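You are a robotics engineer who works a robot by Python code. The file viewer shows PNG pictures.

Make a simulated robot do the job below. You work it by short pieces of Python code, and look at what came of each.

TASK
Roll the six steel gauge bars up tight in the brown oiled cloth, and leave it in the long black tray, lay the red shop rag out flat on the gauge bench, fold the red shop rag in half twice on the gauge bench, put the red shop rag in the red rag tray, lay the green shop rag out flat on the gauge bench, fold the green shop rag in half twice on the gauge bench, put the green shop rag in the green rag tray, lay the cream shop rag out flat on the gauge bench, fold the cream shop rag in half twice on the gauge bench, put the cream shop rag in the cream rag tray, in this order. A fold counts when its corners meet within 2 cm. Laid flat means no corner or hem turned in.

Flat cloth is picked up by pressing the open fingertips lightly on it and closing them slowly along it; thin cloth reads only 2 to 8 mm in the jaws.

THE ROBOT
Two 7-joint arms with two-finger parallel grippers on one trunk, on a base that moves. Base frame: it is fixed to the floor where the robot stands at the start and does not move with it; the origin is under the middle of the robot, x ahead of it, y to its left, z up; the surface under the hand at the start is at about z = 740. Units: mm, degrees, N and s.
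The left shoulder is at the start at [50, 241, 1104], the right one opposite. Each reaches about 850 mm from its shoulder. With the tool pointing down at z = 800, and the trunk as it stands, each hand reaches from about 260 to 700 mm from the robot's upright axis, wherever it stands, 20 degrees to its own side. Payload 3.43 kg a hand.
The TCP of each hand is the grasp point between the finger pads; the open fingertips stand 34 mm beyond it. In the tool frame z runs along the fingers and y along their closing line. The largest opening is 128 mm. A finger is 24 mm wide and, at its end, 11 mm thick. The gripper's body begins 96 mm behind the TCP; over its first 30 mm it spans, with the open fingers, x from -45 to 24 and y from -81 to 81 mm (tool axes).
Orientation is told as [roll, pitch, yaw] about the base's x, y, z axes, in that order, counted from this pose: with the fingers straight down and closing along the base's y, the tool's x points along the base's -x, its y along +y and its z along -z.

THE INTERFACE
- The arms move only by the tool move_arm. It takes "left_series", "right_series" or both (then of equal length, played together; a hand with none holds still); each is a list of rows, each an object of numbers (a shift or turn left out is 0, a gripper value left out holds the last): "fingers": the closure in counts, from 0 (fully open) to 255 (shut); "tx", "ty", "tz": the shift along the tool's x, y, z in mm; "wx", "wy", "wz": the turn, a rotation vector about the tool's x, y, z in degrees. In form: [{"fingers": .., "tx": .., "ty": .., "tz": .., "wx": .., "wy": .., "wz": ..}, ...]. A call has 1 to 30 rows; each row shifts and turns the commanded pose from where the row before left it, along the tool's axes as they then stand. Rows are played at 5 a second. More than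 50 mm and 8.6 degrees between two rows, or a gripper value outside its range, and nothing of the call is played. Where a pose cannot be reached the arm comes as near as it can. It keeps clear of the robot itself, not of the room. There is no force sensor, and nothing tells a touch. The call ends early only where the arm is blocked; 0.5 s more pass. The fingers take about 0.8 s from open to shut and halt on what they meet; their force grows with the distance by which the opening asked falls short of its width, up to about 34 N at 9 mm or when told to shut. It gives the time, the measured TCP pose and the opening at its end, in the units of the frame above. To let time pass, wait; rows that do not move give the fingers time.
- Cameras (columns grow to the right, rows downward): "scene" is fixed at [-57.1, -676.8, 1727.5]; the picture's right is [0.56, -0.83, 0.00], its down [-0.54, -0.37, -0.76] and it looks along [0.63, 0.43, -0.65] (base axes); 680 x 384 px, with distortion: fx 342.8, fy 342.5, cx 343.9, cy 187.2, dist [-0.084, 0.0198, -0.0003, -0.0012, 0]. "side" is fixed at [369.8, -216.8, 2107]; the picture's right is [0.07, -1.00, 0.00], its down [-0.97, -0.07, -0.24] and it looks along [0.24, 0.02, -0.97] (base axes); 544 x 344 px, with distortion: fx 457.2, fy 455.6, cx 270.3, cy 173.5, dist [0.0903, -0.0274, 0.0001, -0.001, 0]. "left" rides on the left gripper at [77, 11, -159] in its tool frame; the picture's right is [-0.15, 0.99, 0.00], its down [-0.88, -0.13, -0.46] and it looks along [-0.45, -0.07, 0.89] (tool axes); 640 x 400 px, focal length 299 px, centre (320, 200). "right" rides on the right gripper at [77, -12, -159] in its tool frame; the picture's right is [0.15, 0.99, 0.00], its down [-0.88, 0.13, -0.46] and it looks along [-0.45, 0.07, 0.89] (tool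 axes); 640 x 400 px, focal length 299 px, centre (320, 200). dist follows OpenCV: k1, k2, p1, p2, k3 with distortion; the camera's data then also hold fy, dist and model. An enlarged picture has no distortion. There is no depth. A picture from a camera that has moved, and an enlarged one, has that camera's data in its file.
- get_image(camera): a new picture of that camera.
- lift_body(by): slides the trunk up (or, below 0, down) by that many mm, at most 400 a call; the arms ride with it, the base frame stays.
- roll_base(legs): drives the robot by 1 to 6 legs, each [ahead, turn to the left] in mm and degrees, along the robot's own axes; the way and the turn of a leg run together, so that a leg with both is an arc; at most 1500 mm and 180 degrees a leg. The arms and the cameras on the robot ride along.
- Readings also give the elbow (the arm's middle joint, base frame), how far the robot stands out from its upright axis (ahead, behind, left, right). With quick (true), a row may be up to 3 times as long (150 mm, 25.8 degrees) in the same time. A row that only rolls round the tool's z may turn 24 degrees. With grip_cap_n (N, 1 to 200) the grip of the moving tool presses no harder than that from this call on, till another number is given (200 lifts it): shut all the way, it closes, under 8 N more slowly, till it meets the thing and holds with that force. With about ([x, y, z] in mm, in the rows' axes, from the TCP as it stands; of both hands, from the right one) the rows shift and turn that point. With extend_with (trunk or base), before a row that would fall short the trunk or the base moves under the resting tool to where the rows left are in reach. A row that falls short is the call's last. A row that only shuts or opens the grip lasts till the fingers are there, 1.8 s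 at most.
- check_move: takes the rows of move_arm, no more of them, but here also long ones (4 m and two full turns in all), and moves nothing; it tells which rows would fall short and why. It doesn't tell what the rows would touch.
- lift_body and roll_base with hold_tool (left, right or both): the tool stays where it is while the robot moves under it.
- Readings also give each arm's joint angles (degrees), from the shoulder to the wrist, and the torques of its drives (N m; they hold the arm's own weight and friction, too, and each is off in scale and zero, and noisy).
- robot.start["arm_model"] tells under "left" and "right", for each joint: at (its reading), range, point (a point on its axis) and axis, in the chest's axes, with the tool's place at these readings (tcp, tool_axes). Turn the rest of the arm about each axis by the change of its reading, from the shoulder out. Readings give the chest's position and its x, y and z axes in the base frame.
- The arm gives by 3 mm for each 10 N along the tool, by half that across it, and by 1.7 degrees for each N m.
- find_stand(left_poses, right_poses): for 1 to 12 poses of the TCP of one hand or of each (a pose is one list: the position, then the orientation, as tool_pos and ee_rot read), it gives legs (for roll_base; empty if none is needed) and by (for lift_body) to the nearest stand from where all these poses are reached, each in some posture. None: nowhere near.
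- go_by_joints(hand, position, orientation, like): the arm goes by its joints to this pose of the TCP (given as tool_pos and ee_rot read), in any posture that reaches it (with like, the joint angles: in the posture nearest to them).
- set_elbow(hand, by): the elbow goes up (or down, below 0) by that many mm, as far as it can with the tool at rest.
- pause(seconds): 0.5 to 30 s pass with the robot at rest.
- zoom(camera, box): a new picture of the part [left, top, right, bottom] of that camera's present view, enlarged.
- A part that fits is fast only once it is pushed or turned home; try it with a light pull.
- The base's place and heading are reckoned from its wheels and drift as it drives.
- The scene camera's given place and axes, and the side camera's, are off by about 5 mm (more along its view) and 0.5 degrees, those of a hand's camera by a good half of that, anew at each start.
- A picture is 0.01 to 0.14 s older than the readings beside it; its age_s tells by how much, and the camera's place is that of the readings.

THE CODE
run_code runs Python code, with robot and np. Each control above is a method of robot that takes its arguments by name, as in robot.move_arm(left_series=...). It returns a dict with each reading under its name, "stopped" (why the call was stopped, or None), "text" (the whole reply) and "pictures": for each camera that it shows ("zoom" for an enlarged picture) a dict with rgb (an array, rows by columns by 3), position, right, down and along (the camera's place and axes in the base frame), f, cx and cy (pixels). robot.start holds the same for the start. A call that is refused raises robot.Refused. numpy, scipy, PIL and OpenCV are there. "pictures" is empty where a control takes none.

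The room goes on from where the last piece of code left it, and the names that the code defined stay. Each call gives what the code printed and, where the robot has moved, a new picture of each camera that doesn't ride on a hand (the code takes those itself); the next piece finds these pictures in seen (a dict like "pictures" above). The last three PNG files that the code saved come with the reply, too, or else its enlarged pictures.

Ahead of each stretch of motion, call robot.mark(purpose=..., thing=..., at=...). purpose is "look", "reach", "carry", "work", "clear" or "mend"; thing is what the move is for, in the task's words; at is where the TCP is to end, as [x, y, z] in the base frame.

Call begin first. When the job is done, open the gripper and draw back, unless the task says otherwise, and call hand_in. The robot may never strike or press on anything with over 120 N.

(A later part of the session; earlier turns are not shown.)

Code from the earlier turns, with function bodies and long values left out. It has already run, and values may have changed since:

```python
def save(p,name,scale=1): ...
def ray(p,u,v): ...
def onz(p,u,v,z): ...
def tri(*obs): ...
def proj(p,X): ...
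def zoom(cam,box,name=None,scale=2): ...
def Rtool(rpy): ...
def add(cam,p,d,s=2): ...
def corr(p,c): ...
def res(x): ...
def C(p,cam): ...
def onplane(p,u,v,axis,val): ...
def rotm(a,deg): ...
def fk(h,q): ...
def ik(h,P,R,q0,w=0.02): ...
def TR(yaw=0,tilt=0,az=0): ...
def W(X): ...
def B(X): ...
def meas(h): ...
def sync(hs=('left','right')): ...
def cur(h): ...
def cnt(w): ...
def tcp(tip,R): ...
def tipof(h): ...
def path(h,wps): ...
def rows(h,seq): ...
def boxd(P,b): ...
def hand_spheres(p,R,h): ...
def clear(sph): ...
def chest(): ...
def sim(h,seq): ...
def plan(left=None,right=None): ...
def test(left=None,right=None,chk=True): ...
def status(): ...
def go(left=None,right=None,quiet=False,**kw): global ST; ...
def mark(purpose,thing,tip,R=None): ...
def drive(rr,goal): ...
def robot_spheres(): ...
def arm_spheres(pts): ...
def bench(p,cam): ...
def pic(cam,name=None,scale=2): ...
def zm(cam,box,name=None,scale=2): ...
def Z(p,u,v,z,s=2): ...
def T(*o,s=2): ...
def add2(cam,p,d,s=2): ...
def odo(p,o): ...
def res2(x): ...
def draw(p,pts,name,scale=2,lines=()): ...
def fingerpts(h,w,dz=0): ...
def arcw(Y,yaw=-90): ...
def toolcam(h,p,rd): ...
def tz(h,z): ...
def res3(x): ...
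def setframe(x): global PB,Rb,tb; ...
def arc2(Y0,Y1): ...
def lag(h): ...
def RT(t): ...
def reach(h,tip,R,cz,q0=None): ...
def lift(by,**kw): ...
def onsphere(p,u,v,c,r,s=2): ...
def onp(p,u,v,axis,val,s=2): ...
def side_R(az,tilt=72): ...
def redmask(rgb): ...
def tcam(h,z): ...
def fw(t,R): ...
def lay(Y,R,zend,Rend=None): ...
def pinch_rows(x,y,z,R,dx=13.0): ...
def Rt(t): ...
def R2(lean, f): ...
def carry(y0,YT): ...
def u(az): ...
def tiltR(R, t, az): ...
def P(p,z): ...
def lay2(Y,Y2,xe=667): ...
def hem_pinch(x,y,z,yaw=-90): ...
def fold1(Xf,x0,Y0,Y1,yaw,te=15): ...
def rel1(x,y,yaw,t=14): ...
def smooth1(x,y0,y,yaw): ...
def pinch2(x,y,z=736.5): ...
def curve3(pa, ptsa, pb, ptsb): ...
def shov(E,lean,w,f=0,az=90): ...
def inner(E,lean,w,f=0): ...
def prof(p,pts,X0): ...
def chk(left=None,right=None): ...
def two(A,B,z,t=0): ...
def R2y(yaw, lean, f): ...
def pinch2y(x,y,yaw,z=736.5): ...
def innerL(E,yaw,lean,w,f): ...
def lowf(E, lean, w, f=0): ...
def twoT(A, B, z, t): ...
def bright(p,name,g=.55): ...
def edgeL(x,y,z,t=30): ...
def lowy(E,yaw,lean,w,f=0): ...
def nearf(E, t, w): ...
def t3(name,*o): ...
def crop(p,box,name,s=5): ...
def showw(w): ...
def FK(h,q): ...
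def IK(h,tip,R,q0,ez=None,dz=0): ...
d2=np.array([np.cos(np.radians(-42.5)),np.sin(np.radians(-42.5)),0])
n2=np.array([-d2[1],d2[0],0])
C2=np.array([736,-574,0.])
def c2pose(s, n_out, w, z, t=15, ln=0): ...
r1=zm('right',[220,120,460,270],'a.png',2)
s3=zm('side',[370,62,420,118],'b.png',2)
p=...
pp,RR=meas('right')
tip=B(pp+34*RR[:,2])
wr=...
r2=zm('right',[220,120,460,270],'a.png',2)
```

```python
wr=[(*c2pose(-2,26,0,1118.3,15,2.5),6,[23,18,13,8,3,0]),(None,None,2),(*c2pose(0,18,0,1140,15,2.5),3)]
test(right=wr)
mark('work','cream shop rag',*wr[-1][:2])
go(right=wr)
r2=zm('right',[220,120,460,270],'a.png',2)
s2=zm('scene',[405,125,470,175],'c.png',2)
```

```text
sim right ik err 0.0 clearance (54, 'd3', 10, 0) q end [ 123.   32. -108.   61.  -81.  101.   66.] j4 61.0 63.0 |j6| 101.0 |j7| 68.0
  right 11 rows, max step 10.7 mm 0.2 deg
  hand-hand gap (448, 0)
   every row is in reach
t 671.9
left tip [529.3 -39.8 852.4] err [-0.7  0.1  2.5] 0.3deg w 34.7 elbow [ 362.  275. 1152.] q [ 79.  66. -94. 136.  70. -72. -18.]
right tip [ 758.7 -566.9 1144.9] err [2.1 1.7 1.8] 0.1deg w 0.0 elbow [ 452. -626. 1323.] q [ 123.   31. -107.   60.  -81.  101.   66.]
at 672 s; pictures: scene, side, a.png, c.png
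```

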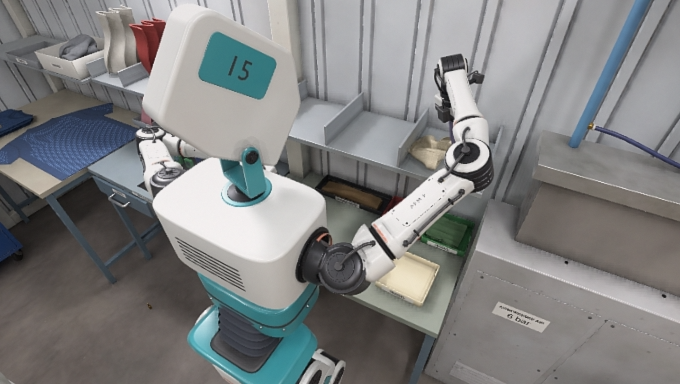

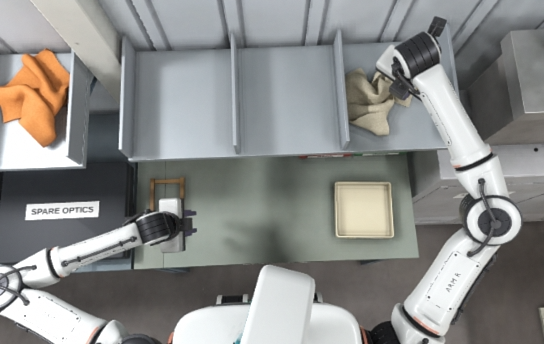

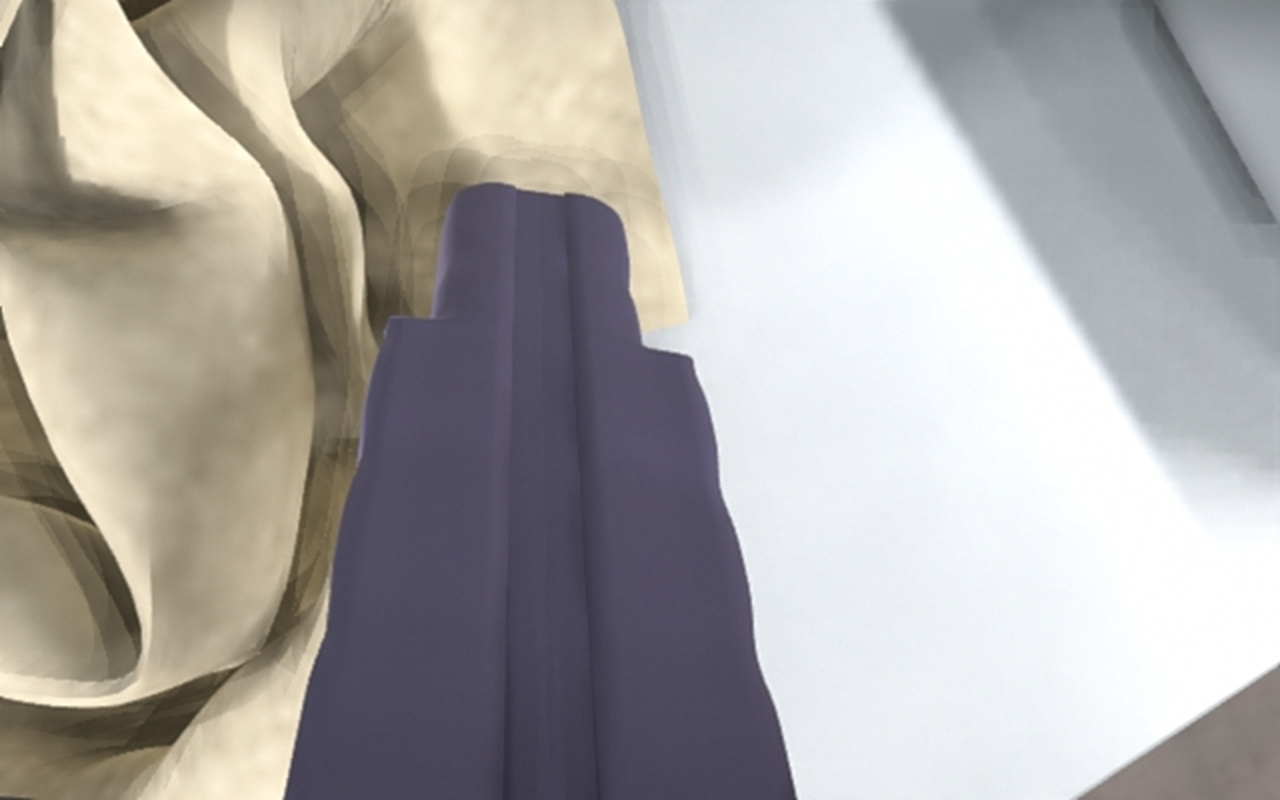

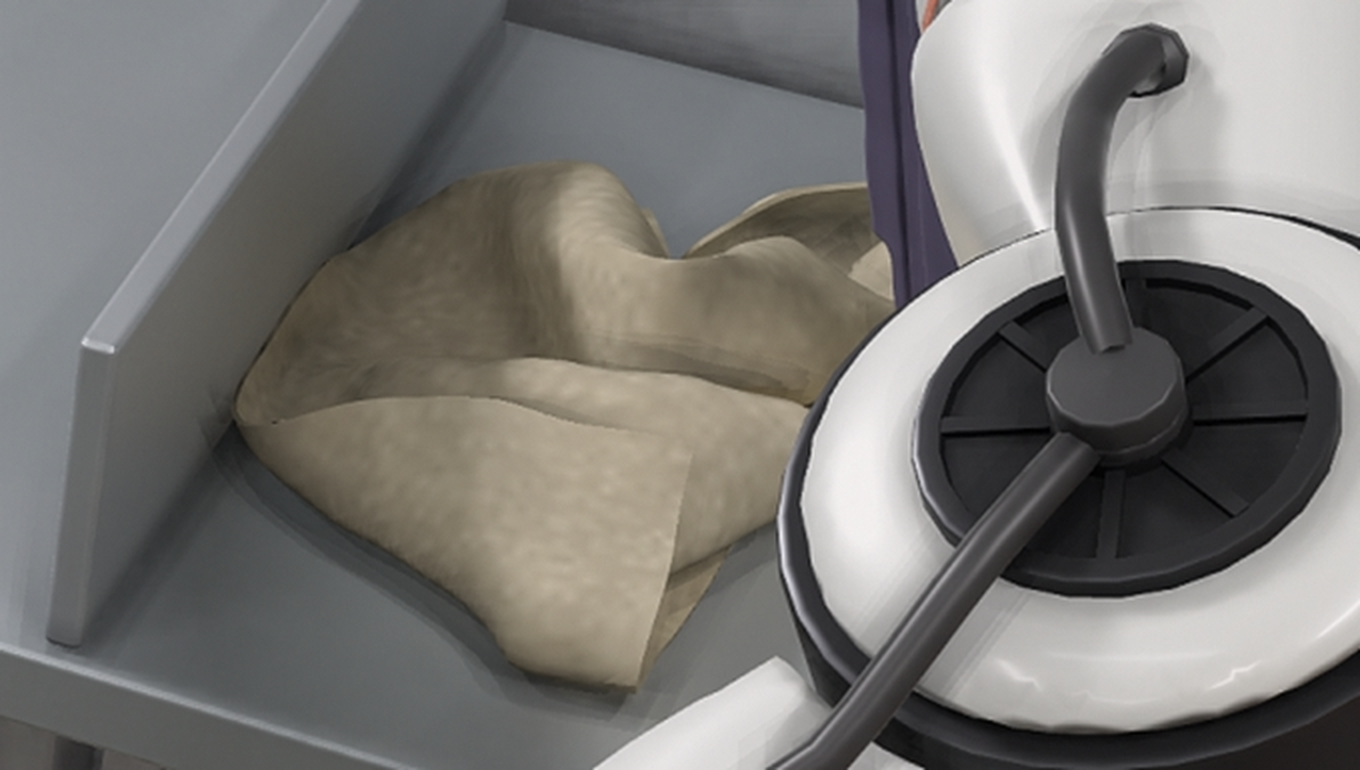

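```python
for uv,z in [((690,318),1122),((645,332),1122),((660,190),1124),((640,100),1127),((615,0),1130)]:
    p=Z(r2,*uv,z);print(p.round(1),'s %.1f n %.1f'%((p-C2)@d2,(p-C2)@n2))
for uv in [(300,110),(340,175),(362,230),(365,300),(358,380)]:
  for z in (1145,1152):
    p=Z(r2,*uv,z);print('crest',p.round(1),'s %.1f n %.1f'%((p-C2)@d2,(p-C2)@n2))
s4=zm('side',[360,58,430,128],'a.png',2)
r3=zm('right',[120,60,480,300],'b.png',2)
```

```text
[ 735.1 -581.4 1122. ] s 4.3 n -6.1
[ 737.1 -574.9 1122. ] s 1.5 n 0.1
[ 753.1 -587.6 1124. ] s 21.8 n 1.5
[ 765.3 -591.8 1127. ] s 33.6 n 6.7
[ 778.3 -595.8 1130. ] s 45.9 n 12.5
crest [ 790.1 -554.4 1145. ] s 26.6 n 51.0
crest [ 790.  -554.8 1152. ] s 26.8 n 50.6
crest [ 780.9 -553.7 1145. ] s 19.4 n 45.3
crest [ 781.1 -554.2 1152. ] s 19.9 n 45.1
crest [ 773.8 -552.  1145. ] s 13.0 n 41.8
crest [ 774.3 -552.5 1152. ] s 13.7 n 41.7
crest [ 766.4 -547.1 1145. ] s 4.3 n 40.4
crest [ 767.2 -547.8 1152. ] s 5.3 n 40.4
crest [ 758.6 -540.4 1145. ] s -6.1 n 40.0
crest [ 759.6 -541.3 1152. ] s -4.7 n 40.0
at 672 s; pictures: a.png, b.png
```

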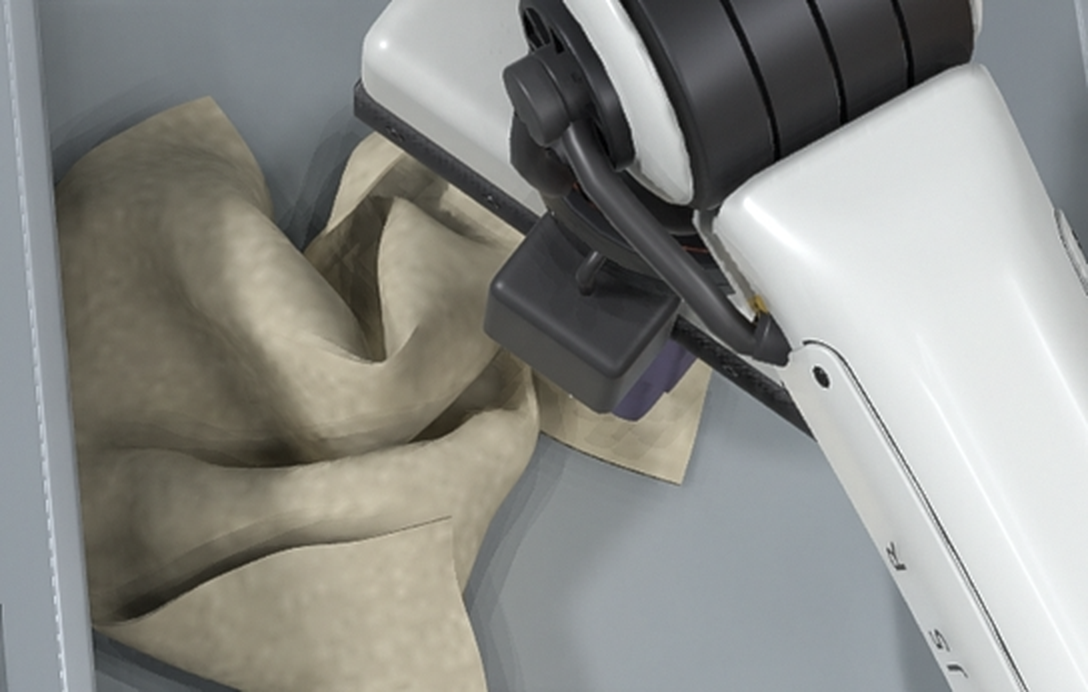

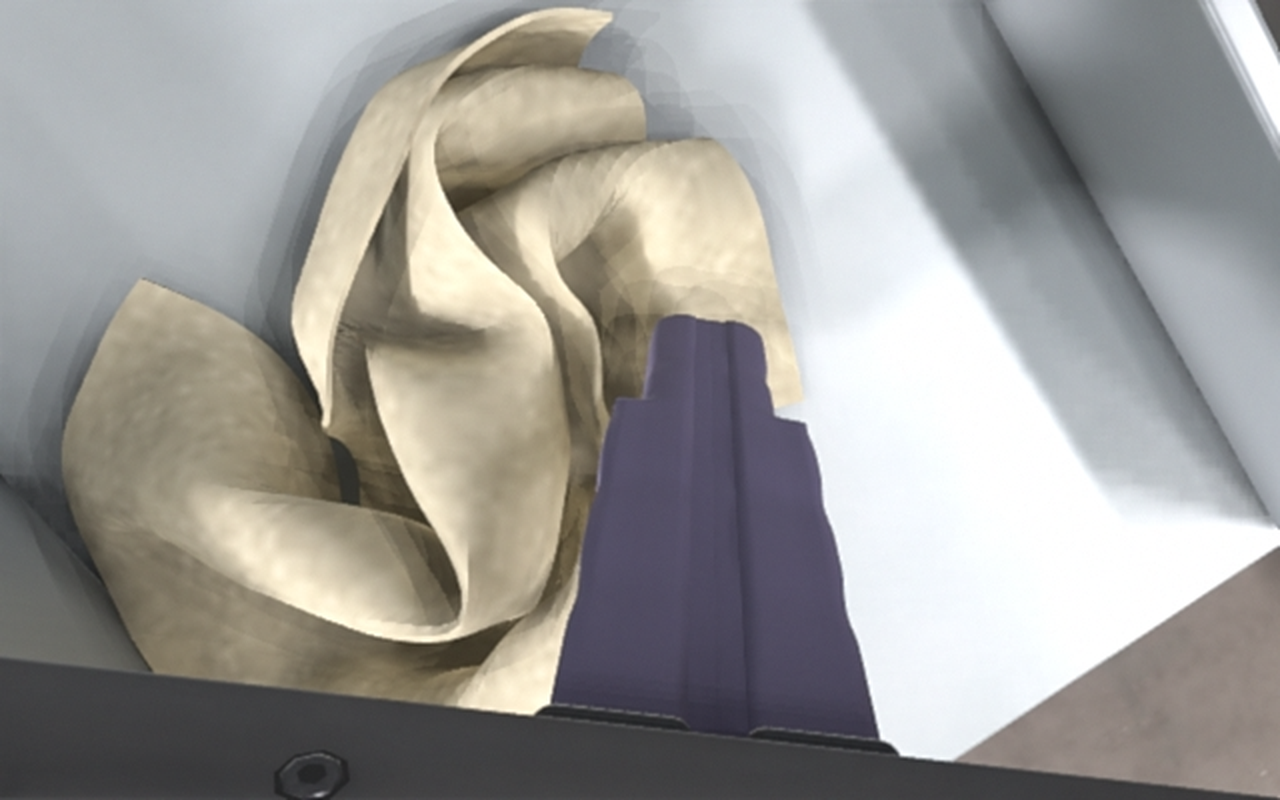

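```python
print(t3('C2',(r2,690,318),(s4,681,484)))
AZ=-19.;d2=np.array([np.cos(np.radians(AZ)),np.sin(np.radians(AZ)),0]);n2=np.array([-d2[1],d2[0],0]);C2=np.array([735-1.5,-581.4-1.9,0.])
def c2pose(s,n_out,w,z,t=12,ln=0):
    R=rotm(d2,-ln)@TR(-180+AZ,t,AZ)
    p=C2+d2*(s+12*np.cos(np.radians(t)))+n2*(n_out+w/2);p[2]=z+12*np.sin(np.radians(t))
    return (p,R)
wr=[(*c2pose(2,-4,32,1132),4,32),(*c2pose(2,-4,32,1118,12,0.3),3)]
test(right=wr)
mark('mend','cream shop rag',*wr[-1][:2])
go(right=wr)
r2=zm('right',[220,120,460,270],'a.png',2)
```

```text
C2 [ 736.2 -582.  1128.8] [1.2 1.2]
[ 736.2 -582.  1128.8]
 sim right ik err 0.0 clearance (57, 'd4', 11, 6) q end [ 121.   40. -104.   68.  -80.   96.   44.] j4 63.0 68.0 |j6| 100.0 |j7| 61.0
  right 7 rows, max step 5.8 mm 5.9 deg
  hand-hand gap (448, 0)
   every row is in reach
t 673.5
left tip [529.1 -39.8 852.4] err [-0.9  0.1  2.5] 0.3deg w 34.7 elbow [ 362.  275. 1155.] q [ 79.  66. -94. 136.  69. -72. -18.]
right tip [ 751.7 -574.7 1122.9] err [1.3 1.8 2.4] 0.2deg w 32.1 elbow [ 432. -667. 1307.] q [ 122.   40. -105.   68.  -79.   96.   44.]
at 674 s; pictures: scene, side, a.png
```

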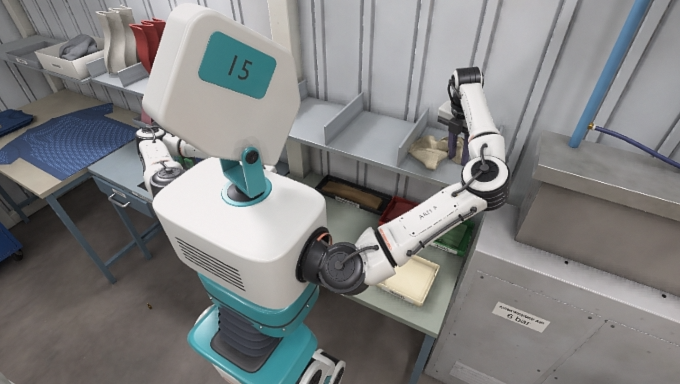

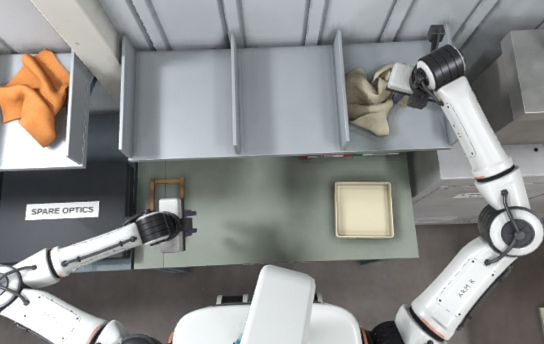

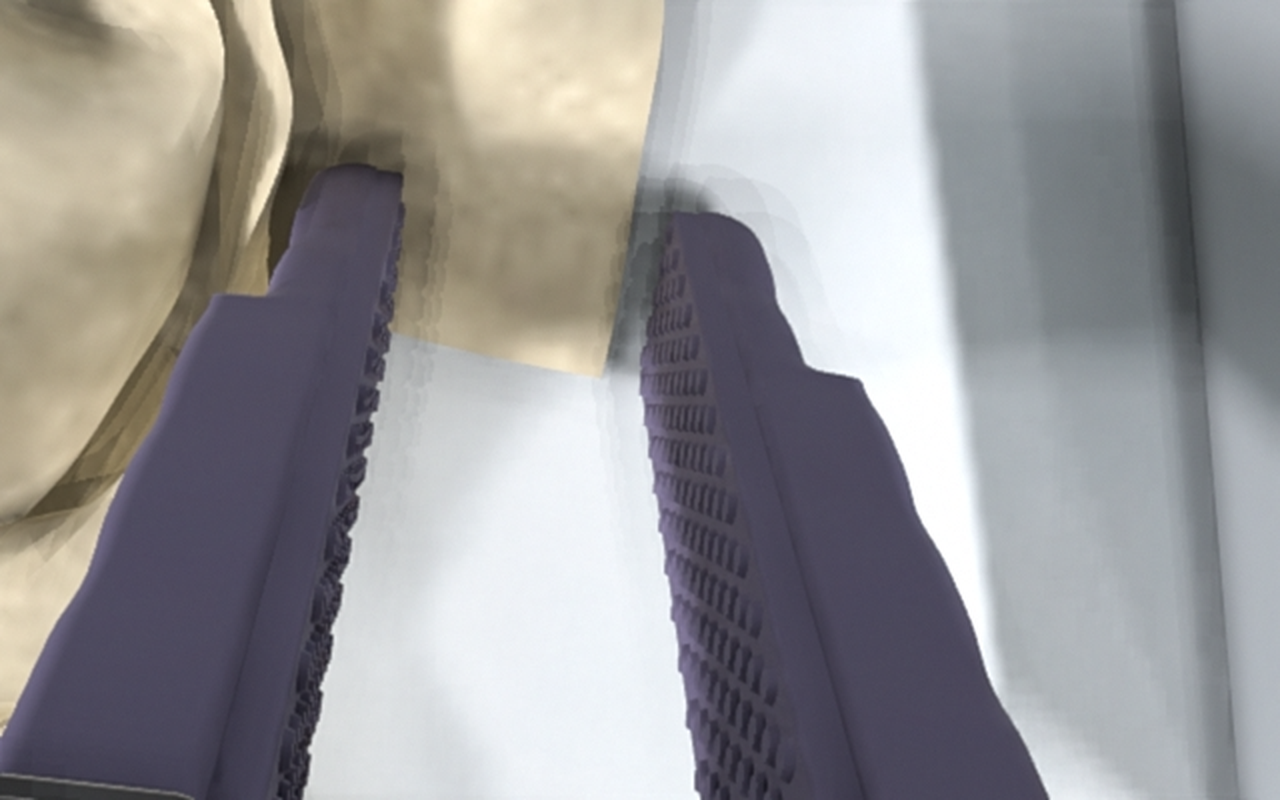

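```python
wr=[(*c2pose(2,-4,32,1116,12,0.3),1),(None,None,1,28),(*c2pose(2,-3,0,1116,12,1.2),6,[23,18,13,8,3,0]),(None,None,2)]
mark('work','cream shop rag',*wr[-2][:2])
go(right=wr)
r2=zm('right',[220,120,460,270],'a.png',2)
```

```text
t 675.6
left tip [529.  -39.5 852.4] err [-1.   0.4  2.5] 0.3deg w 34.7 elbow [ 362.  275. 1155.] q [ 79.  66. -94. 136.  69. -72. -18.]
right tip [ 746.4 -588.1 1124. ] err [0.8 2.3 5.5] 0.3deg w 2.7 elbow [ 426. -675. 1308.] q [ 122.   41. -106.   68.  -79.   96.   43.]
at 676 s; pictures: scene, side, a.png
```

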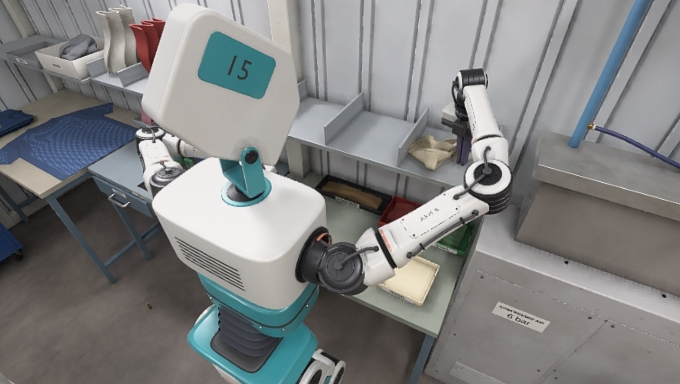

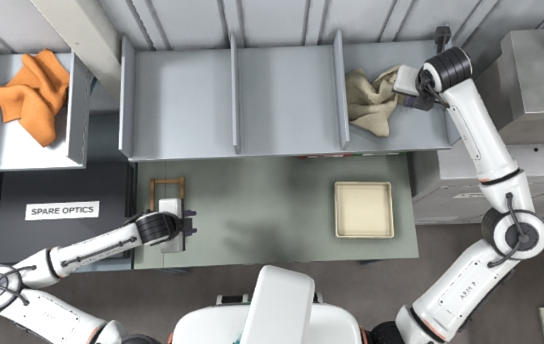

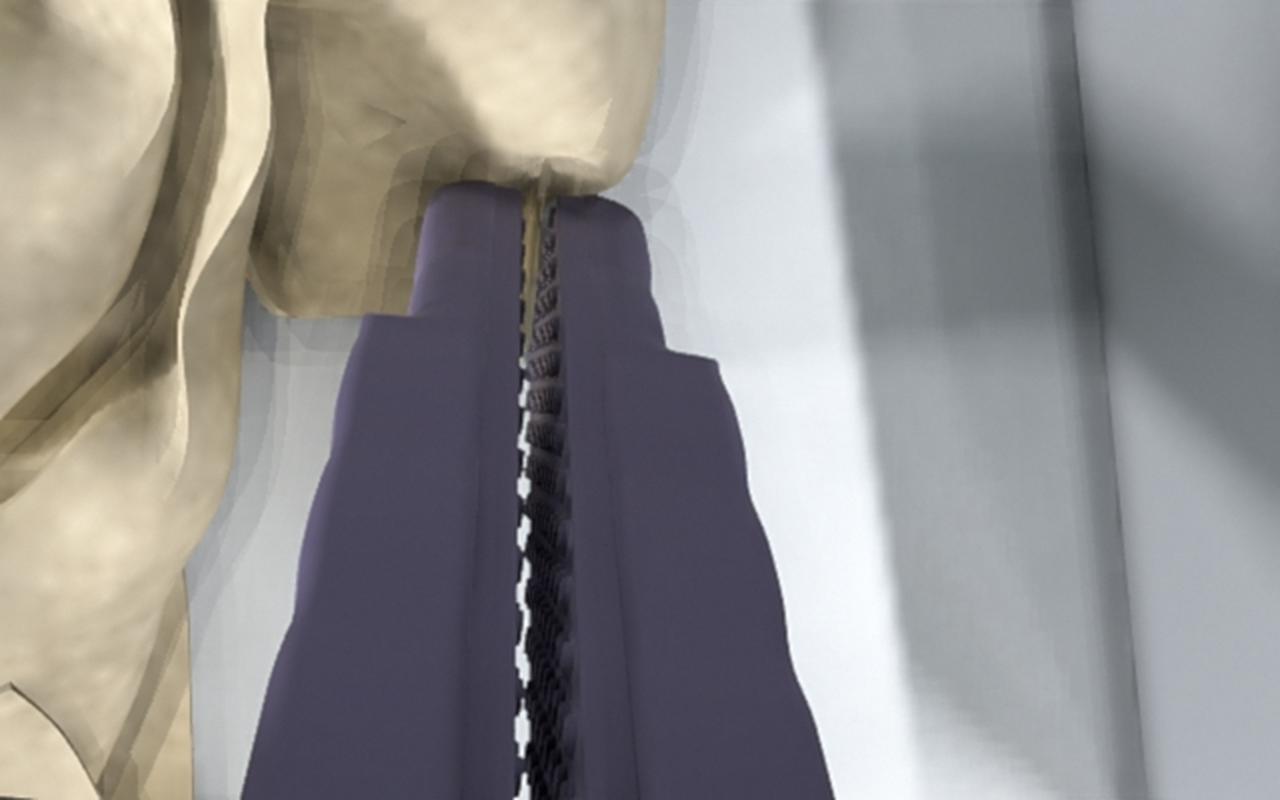

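```python
wr=[((738,-586,1170),TR(-196,14,-15),3),((690,-572,1265),TR(-175,21,-8),4),((600,-545,1330),TR(-148,26,0),4),((515,-500,1315),TR(-122,22,0),4),((495,-435,1235),TR(-103,14,5),4),((495,-400,1165),TR(-90,10,10),4),(None,None,3)]
wl=[(None,None,11),((520,-110,885),TR(-90,42,-82),6),((500,-195,925),TR(-90,72,-90),6,30)]
test(wl,wr)
```

```text
sim left ik err 0.0 clearance (100, 'shelf', 29, 16) q end [ 49.  69. -79. 121. 144. -34. -92.] j4 121.0 135.0 |j6| 71.0 |j7| 92.0
 sim right ik err 0.0 clearance (63, 'd4', 11, 0) q end [139.  45. -92. 118. -53.  97. -15.] j4 67.0 118.0 |j6| 115.0 |j7| 42.0
  left 26 rows, max step 17.0 mm 5.5 deg
  right 26 rows, max step 32.2 mm 6.7 deg
  hand-hand gap (350, 22)
   every row is in reach
at 676 s; pictures: scene, side
```

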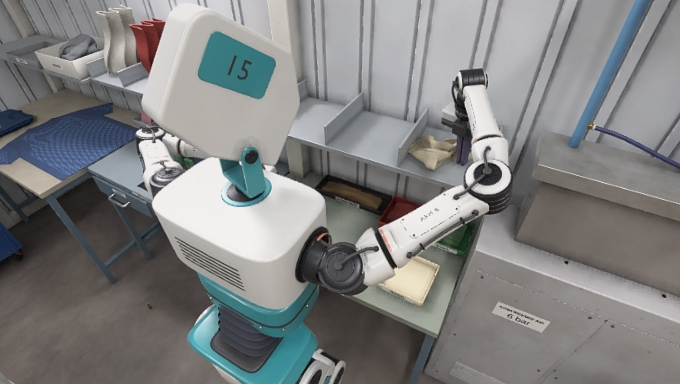

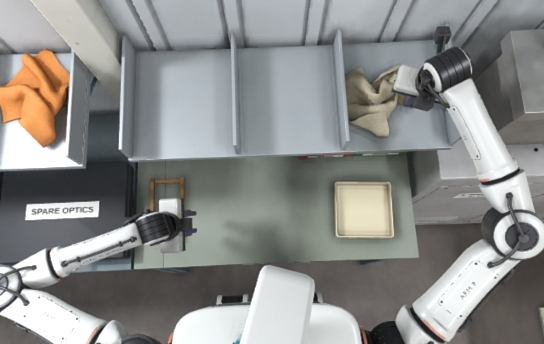

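```python
mark('carry','cream shop rag',*wr[-2][:2])
go(wl,wr)
l1=pic('left','a.png')
r1=pic('right','b.png')
s1=zm('side',[250,140,380,260],'c.png',2)
```

```text
t 680.9
left tip [ 499.6 -194.1  925. ] err [-0.3  0.9  0.1] 0.3deg w 29.6 elbow [ 322.  287. 1108.] q [ 52.  70. -83. 122. 146. -33. -94.]
right tip [ 498.4 -397.2 1167.4] err [3.6 2.8 2.5] 0.6deg w 2.6 elbow [ 370. -685. 1357.] q [138.  44. -92. 117. -53.  98. -15.]
at 683 s; pictures: scene, side, a.png, b.png, c.png
```

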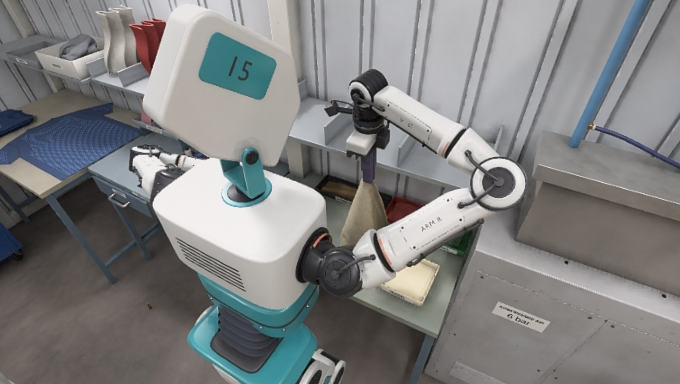

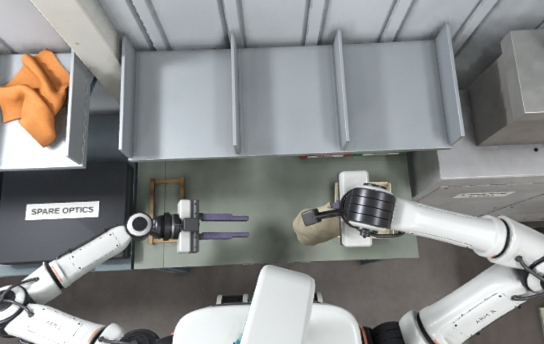

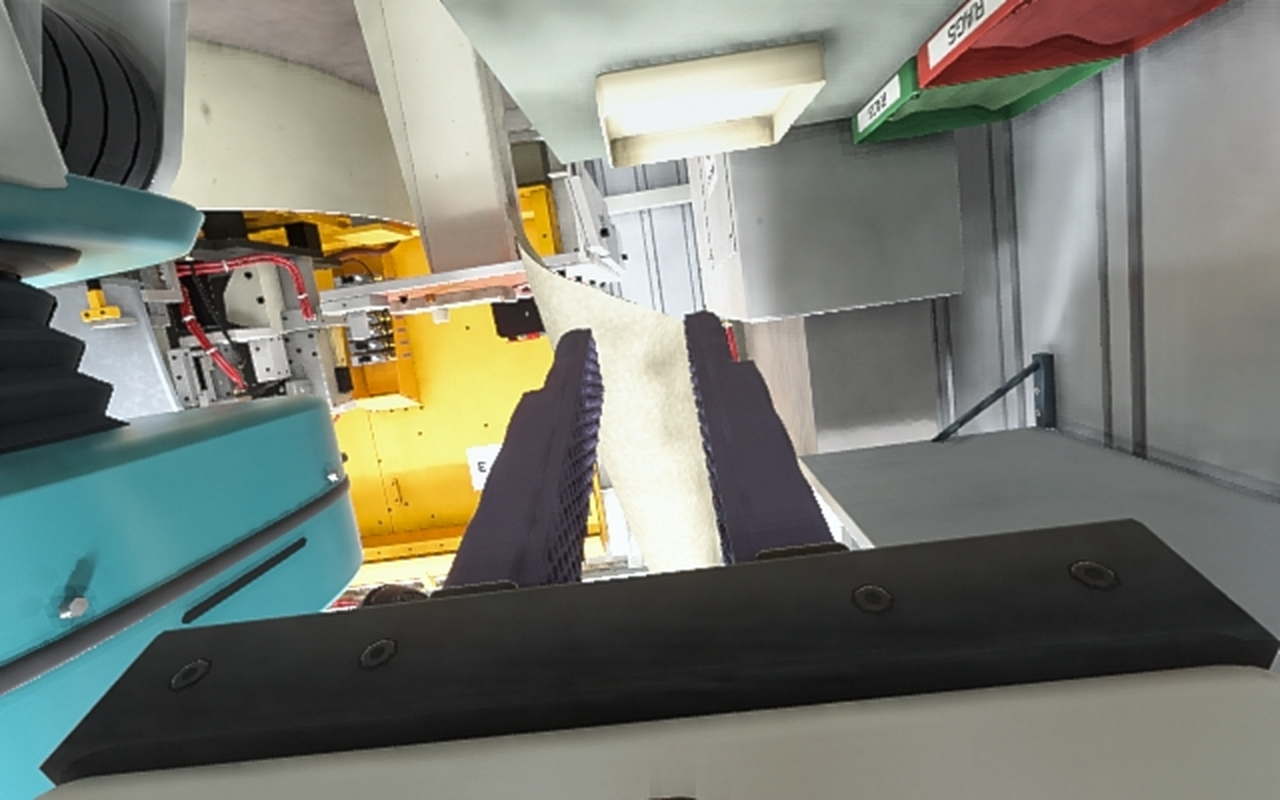

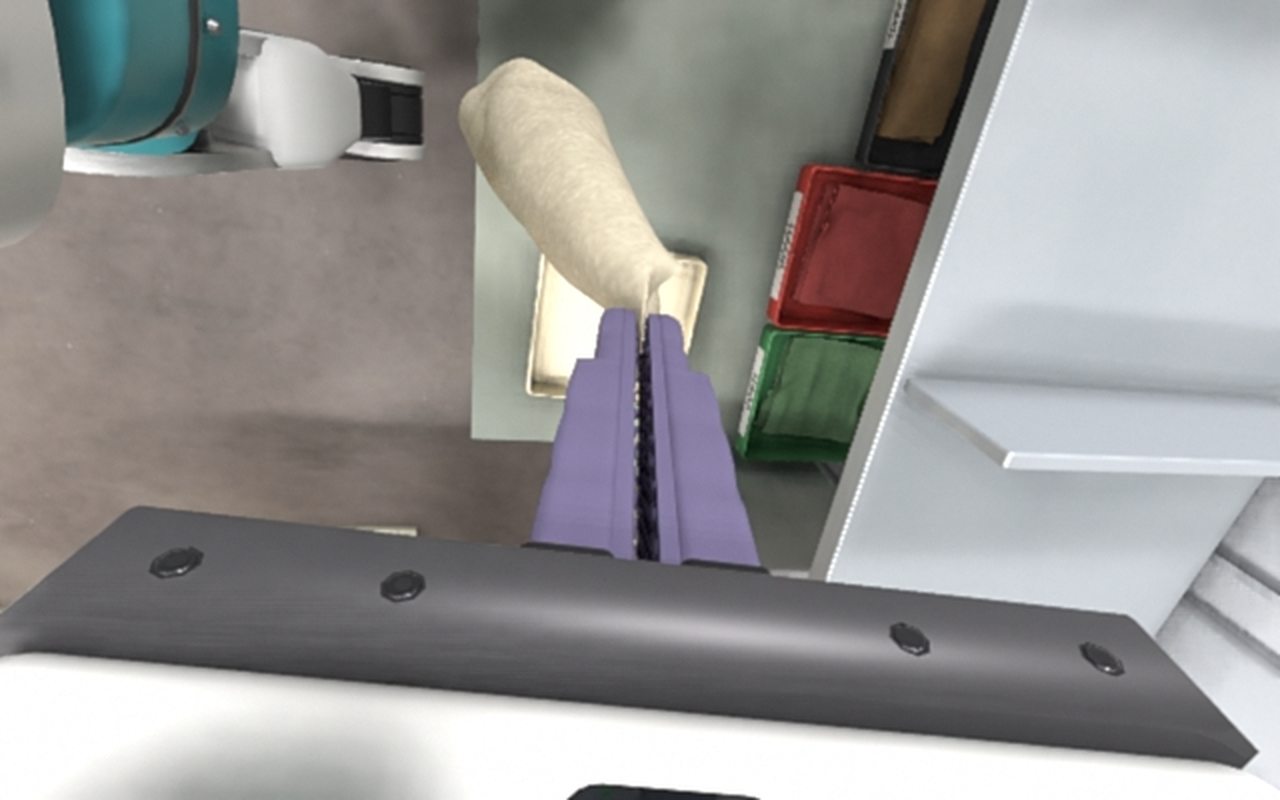

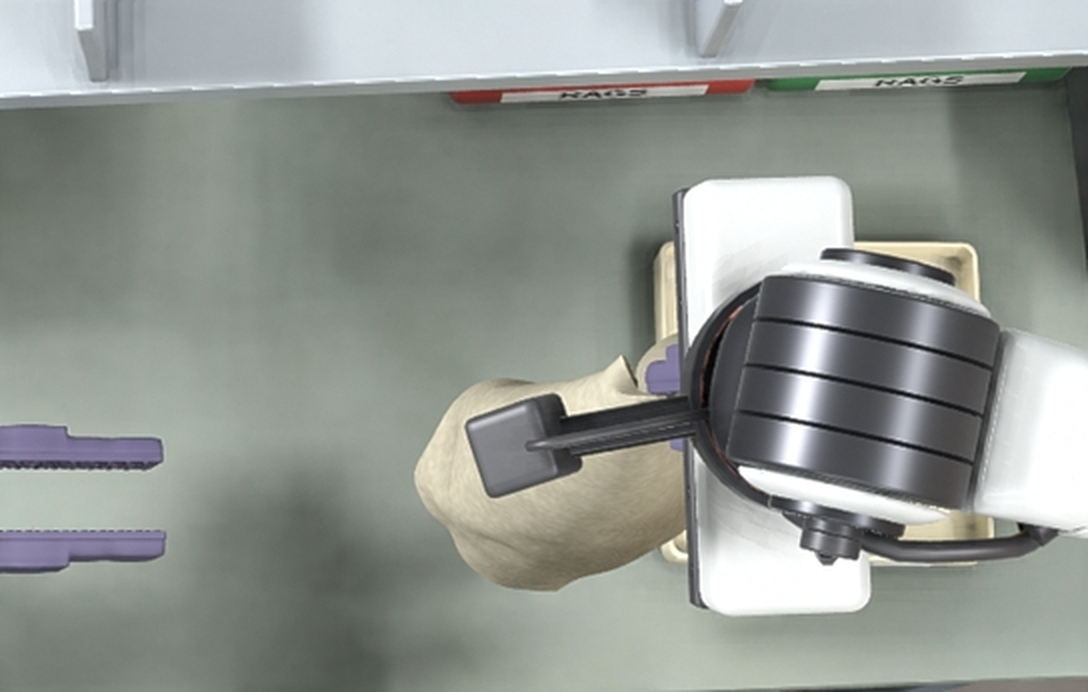

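```python
l2=zm('left',[230,100,420,300],'a.png',2)
s2=zm('scene',[325,170,405,260],'b.png',2)
r2=zm('right',[210,10,400,190],'c.png',2)
```

```text
at 687 s; pictures: a.png, b.png, c.png
```

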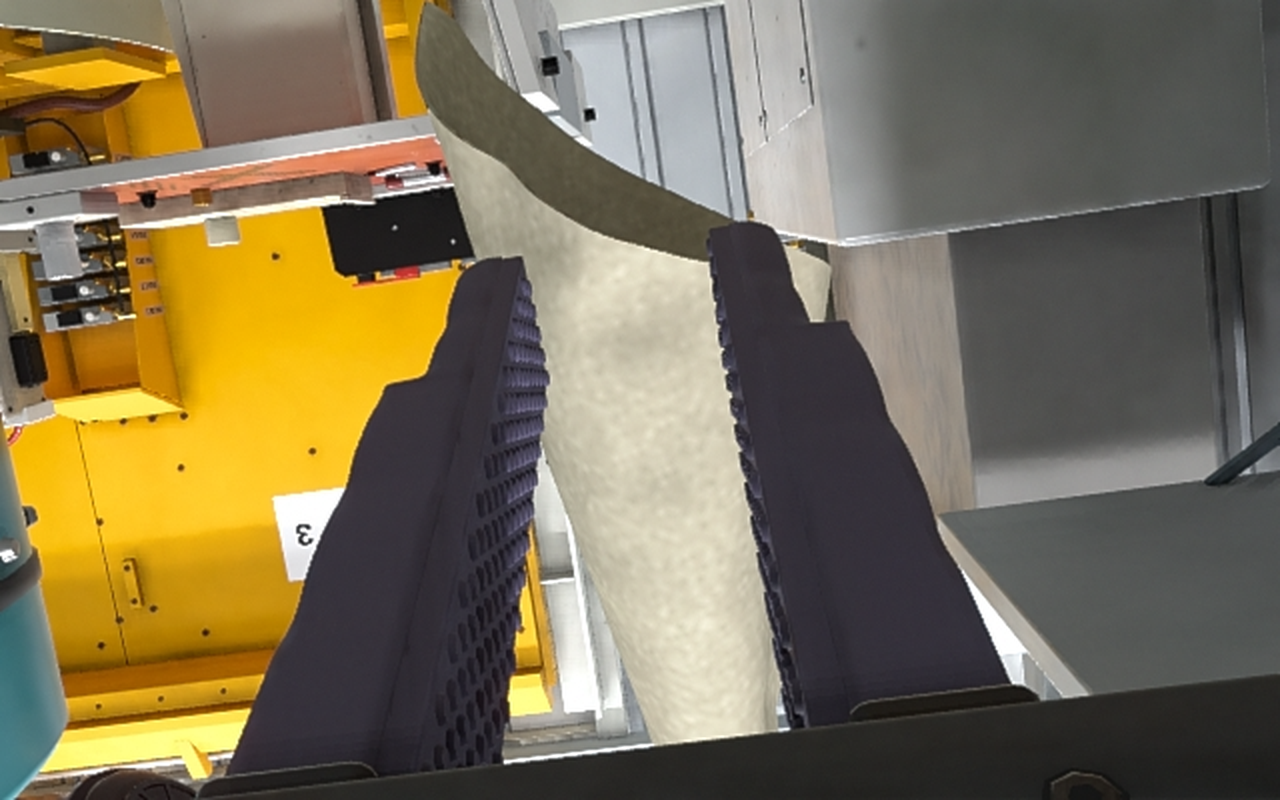

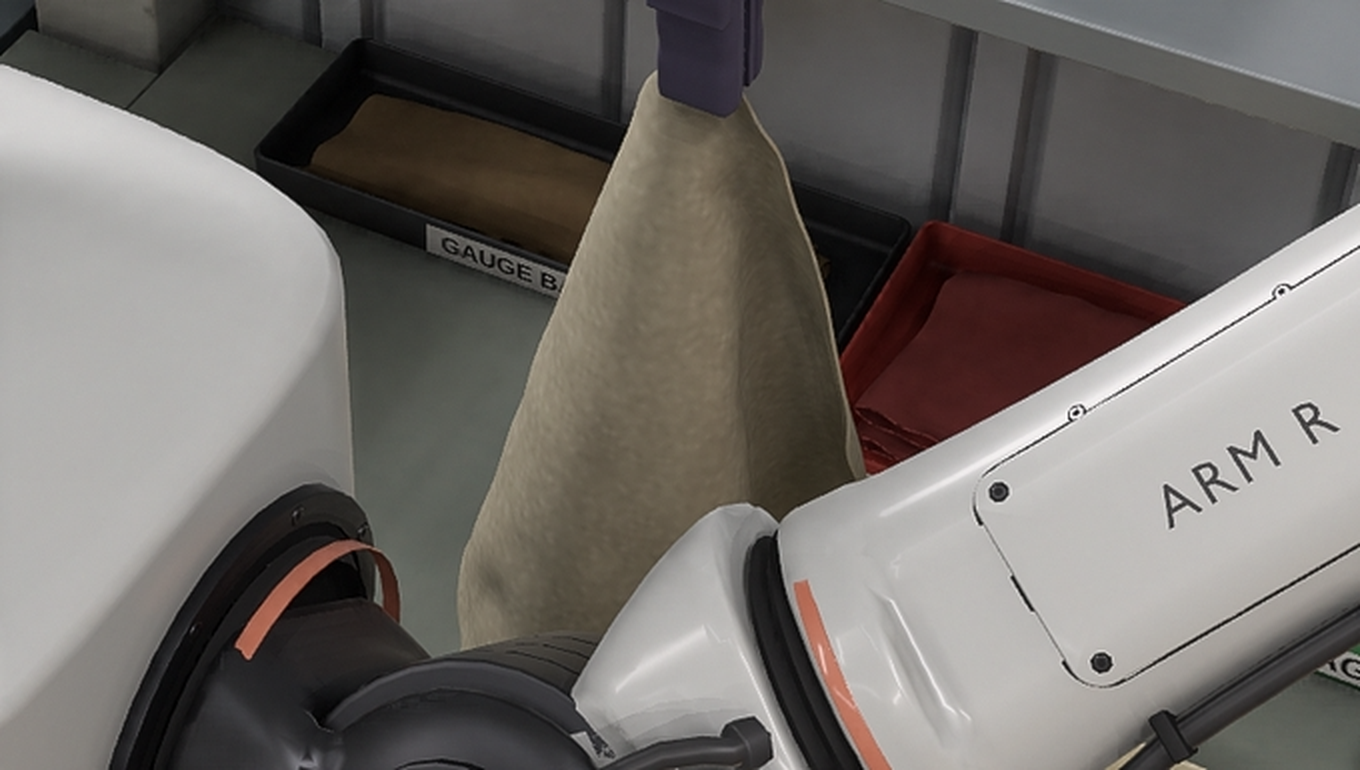

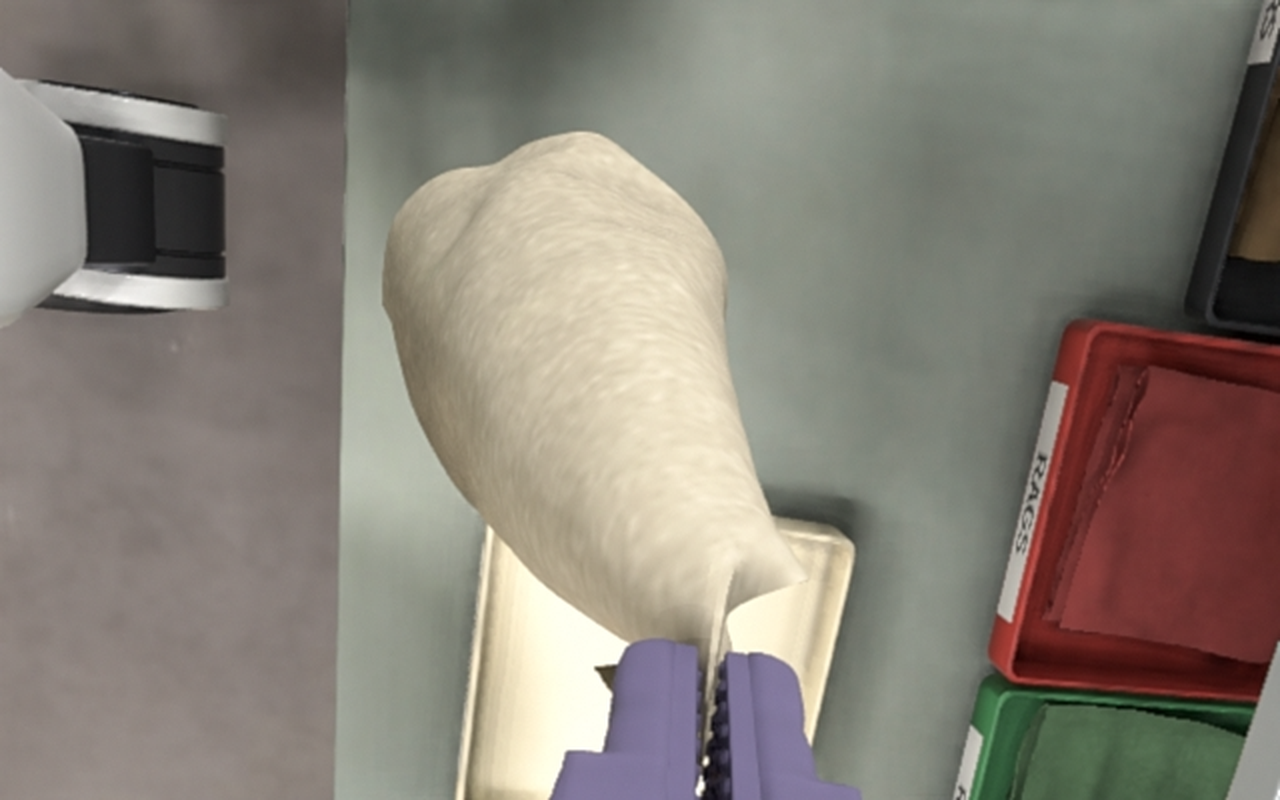

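```python
l2=zm('left',[310,135,400,195],'a.png',2)
r3=zm('right',[270,130,380,200],'b.png',2)
l3=zm('left',[230,100,420,300])
for uv in [(828,262),(827,243)]:
    print(uv,T((l3,*uv),(r2,597,668)))
    for y in (-360,-380,-400,-420,-440,-460): 
        p=onp(l3,*uv,1,y);print('   ',p.round(1),np.linalg.norm(p-np.array([498,-405,1172])).round())
for z in (900,915,930): print(Z(r2,597,668,z).round(1))
for y in (-340,-360,-380,-400,-420): 
    p=onp(l3,425,3,1,y);print('  C4 ',p.round(1),np.linalg.norm(p-np.array([498,-405,1172])).round())
s1=zm('side',[280,180,360,260],'c.png',2)
```

```text
(828, 262) (array([ 537.8, -466.5,  936.9]), array([28.4, 28.4]))
    [ 554.1 -360.   933.4] 249.0
    [ 556.4 -380.   934.6] 246.0
    [ 558.7 -400.   935.7] 244.0
    [ 561.  -420.   936.9] 244.0
    [ 563.3 -440.   938.1] 245.0
    [ 565.6 -460.   939.2] 249.0
(827, 243) (array([ 538.7, -468.9,  929.6]), array([28.3, 28.3]))
    [ 554.4 -360.   927.6] 255.0
    [ 556.8 -380.   928.5] 252.0
    [ 559.1 -400.   929.3] 250.0
    [ 561.4 -420.   930.2] 250.0
    [ 563.7 -440.   931.1] 252.0
    [ 566.  -460.   931.9] 256.0
[ 514.2 -481.4  900. ]
[ 512.3 -476.4  915. ]
[ 510.3 -471.3  930. ]
  C4  [ 447.4 -340.   843.2] 339.0
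  C4  [ 443.7 -360.   839.4] 340.0
  C4  [ 440.1 -380.   835.5] 342.0
  C4  [ 436.5 -400.   831.6] 346.0
  C4  [ 432.8 -420.   827.7] 351.0
at 687 s; pictures: a.png, b.png, c.png
```

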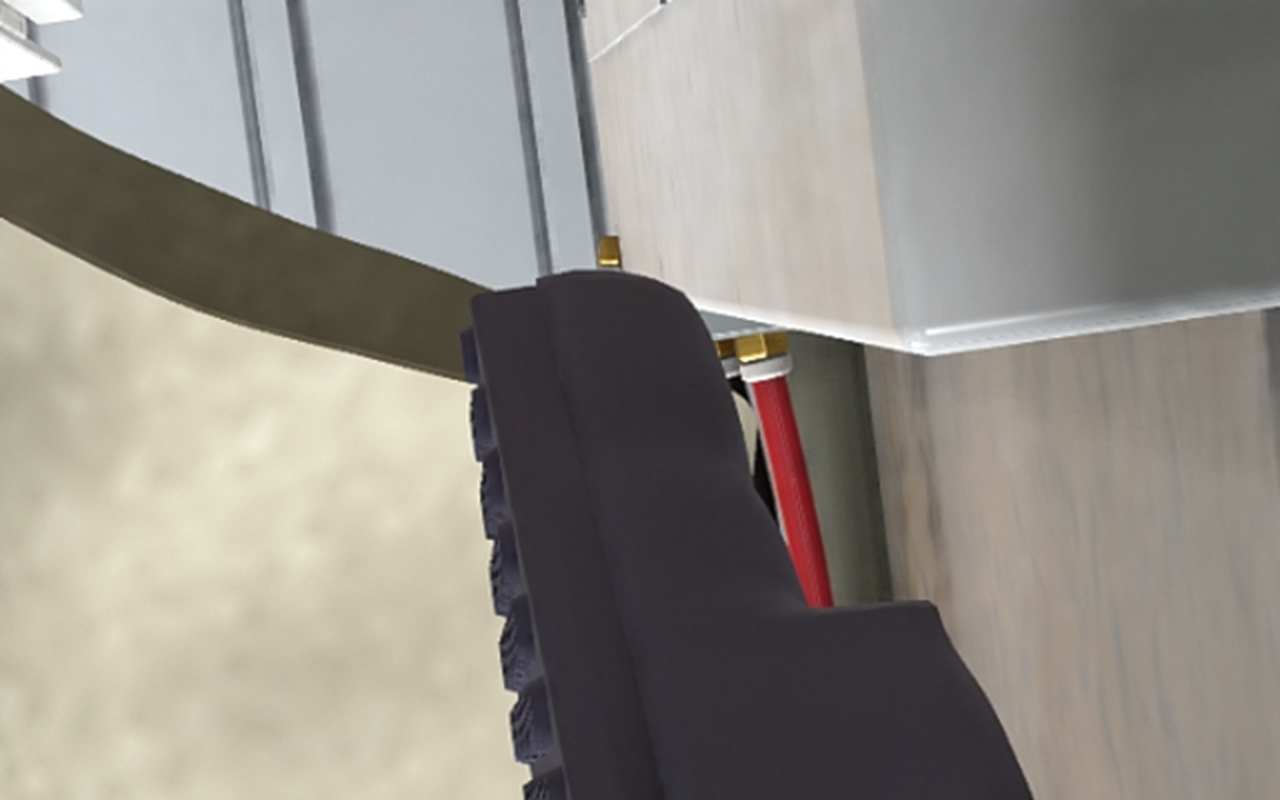

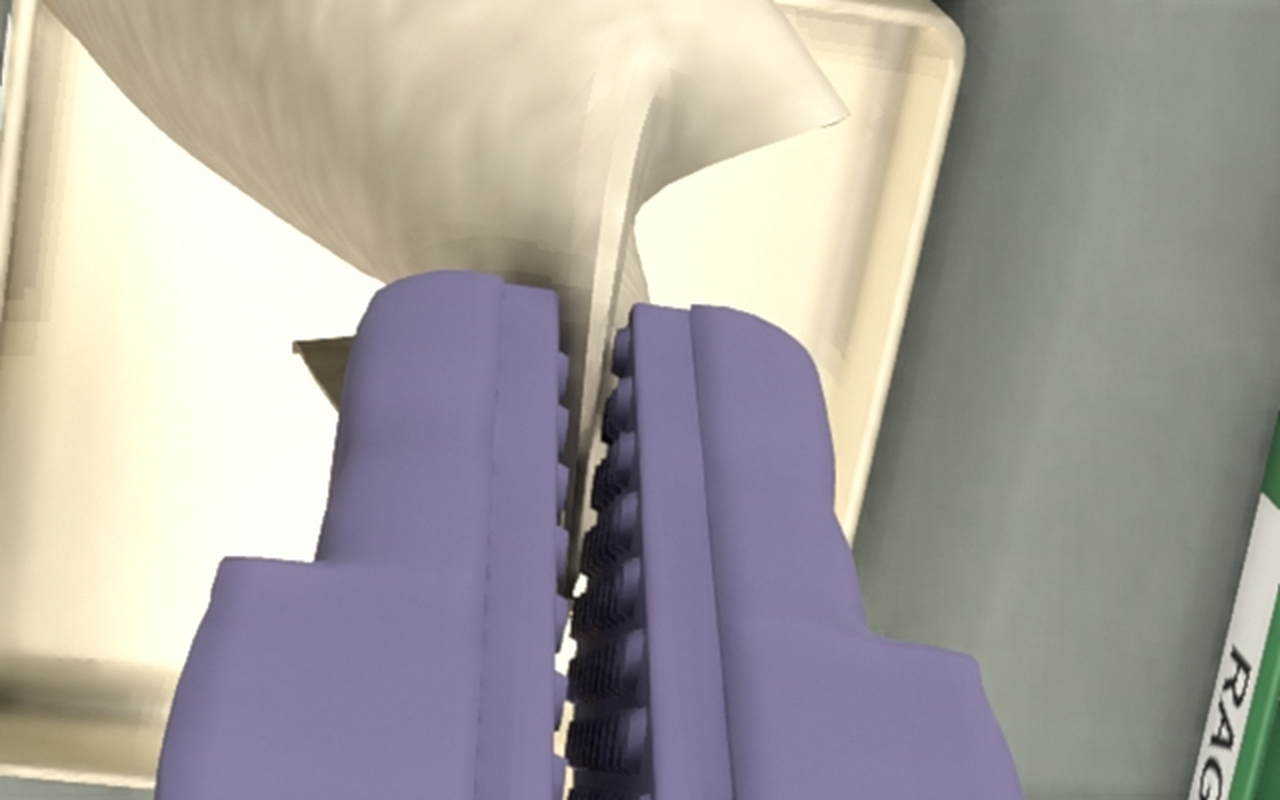

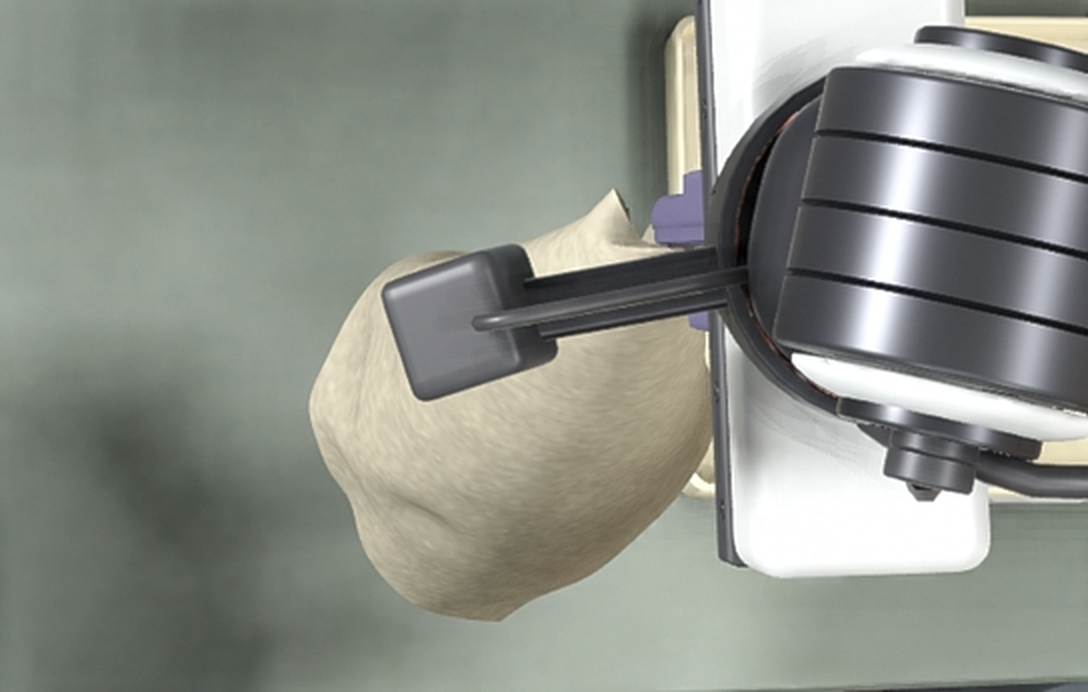

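```python
wr=[((505,-405,1165),TR(30,8,10),15),(None,None,6)]
test(right=wr)
mark('carry','cream shop rag',*wr[0][:2])
go(right=wr)
l3=zm('left',[230,100,420,300],'a.png',2)
r2=pic('right','b.png')
s1=zm('side',[280,180,360,260],'c.png',2)
```

```text
sim right ik err 0.0 clearance (142, 'd3', 11, 0) q end [ 121.   43.  -73.  115.  -59.  110. -130.] j4 115.0 118.0 |j6| 110.0 |j7| 130.0
  right 21 rows, max step 1.1 mm 8.0 deg
  hand-hand gap (383, 13)
   every row is in reach
t 690.8
left tip [ 499.3 -194.3  924.8] err [-0.6  0.7 -0.1] 0.3deg w 29.6 elbow [ 325.  282. 1111.] q [ 52.  70. -83. 121. 146. -33. -94.]
right tip [ 507.8 -402.3 1166.8] err [3.1 2.8 1.9] 0.6deg w 2.6 elbow [ 404. -679. 1328.] q [ 127.   43.  -81.  114.  -57.  106. -133.]
at 692 s; pictures: scene, side, a.png, b.png, c.png
```

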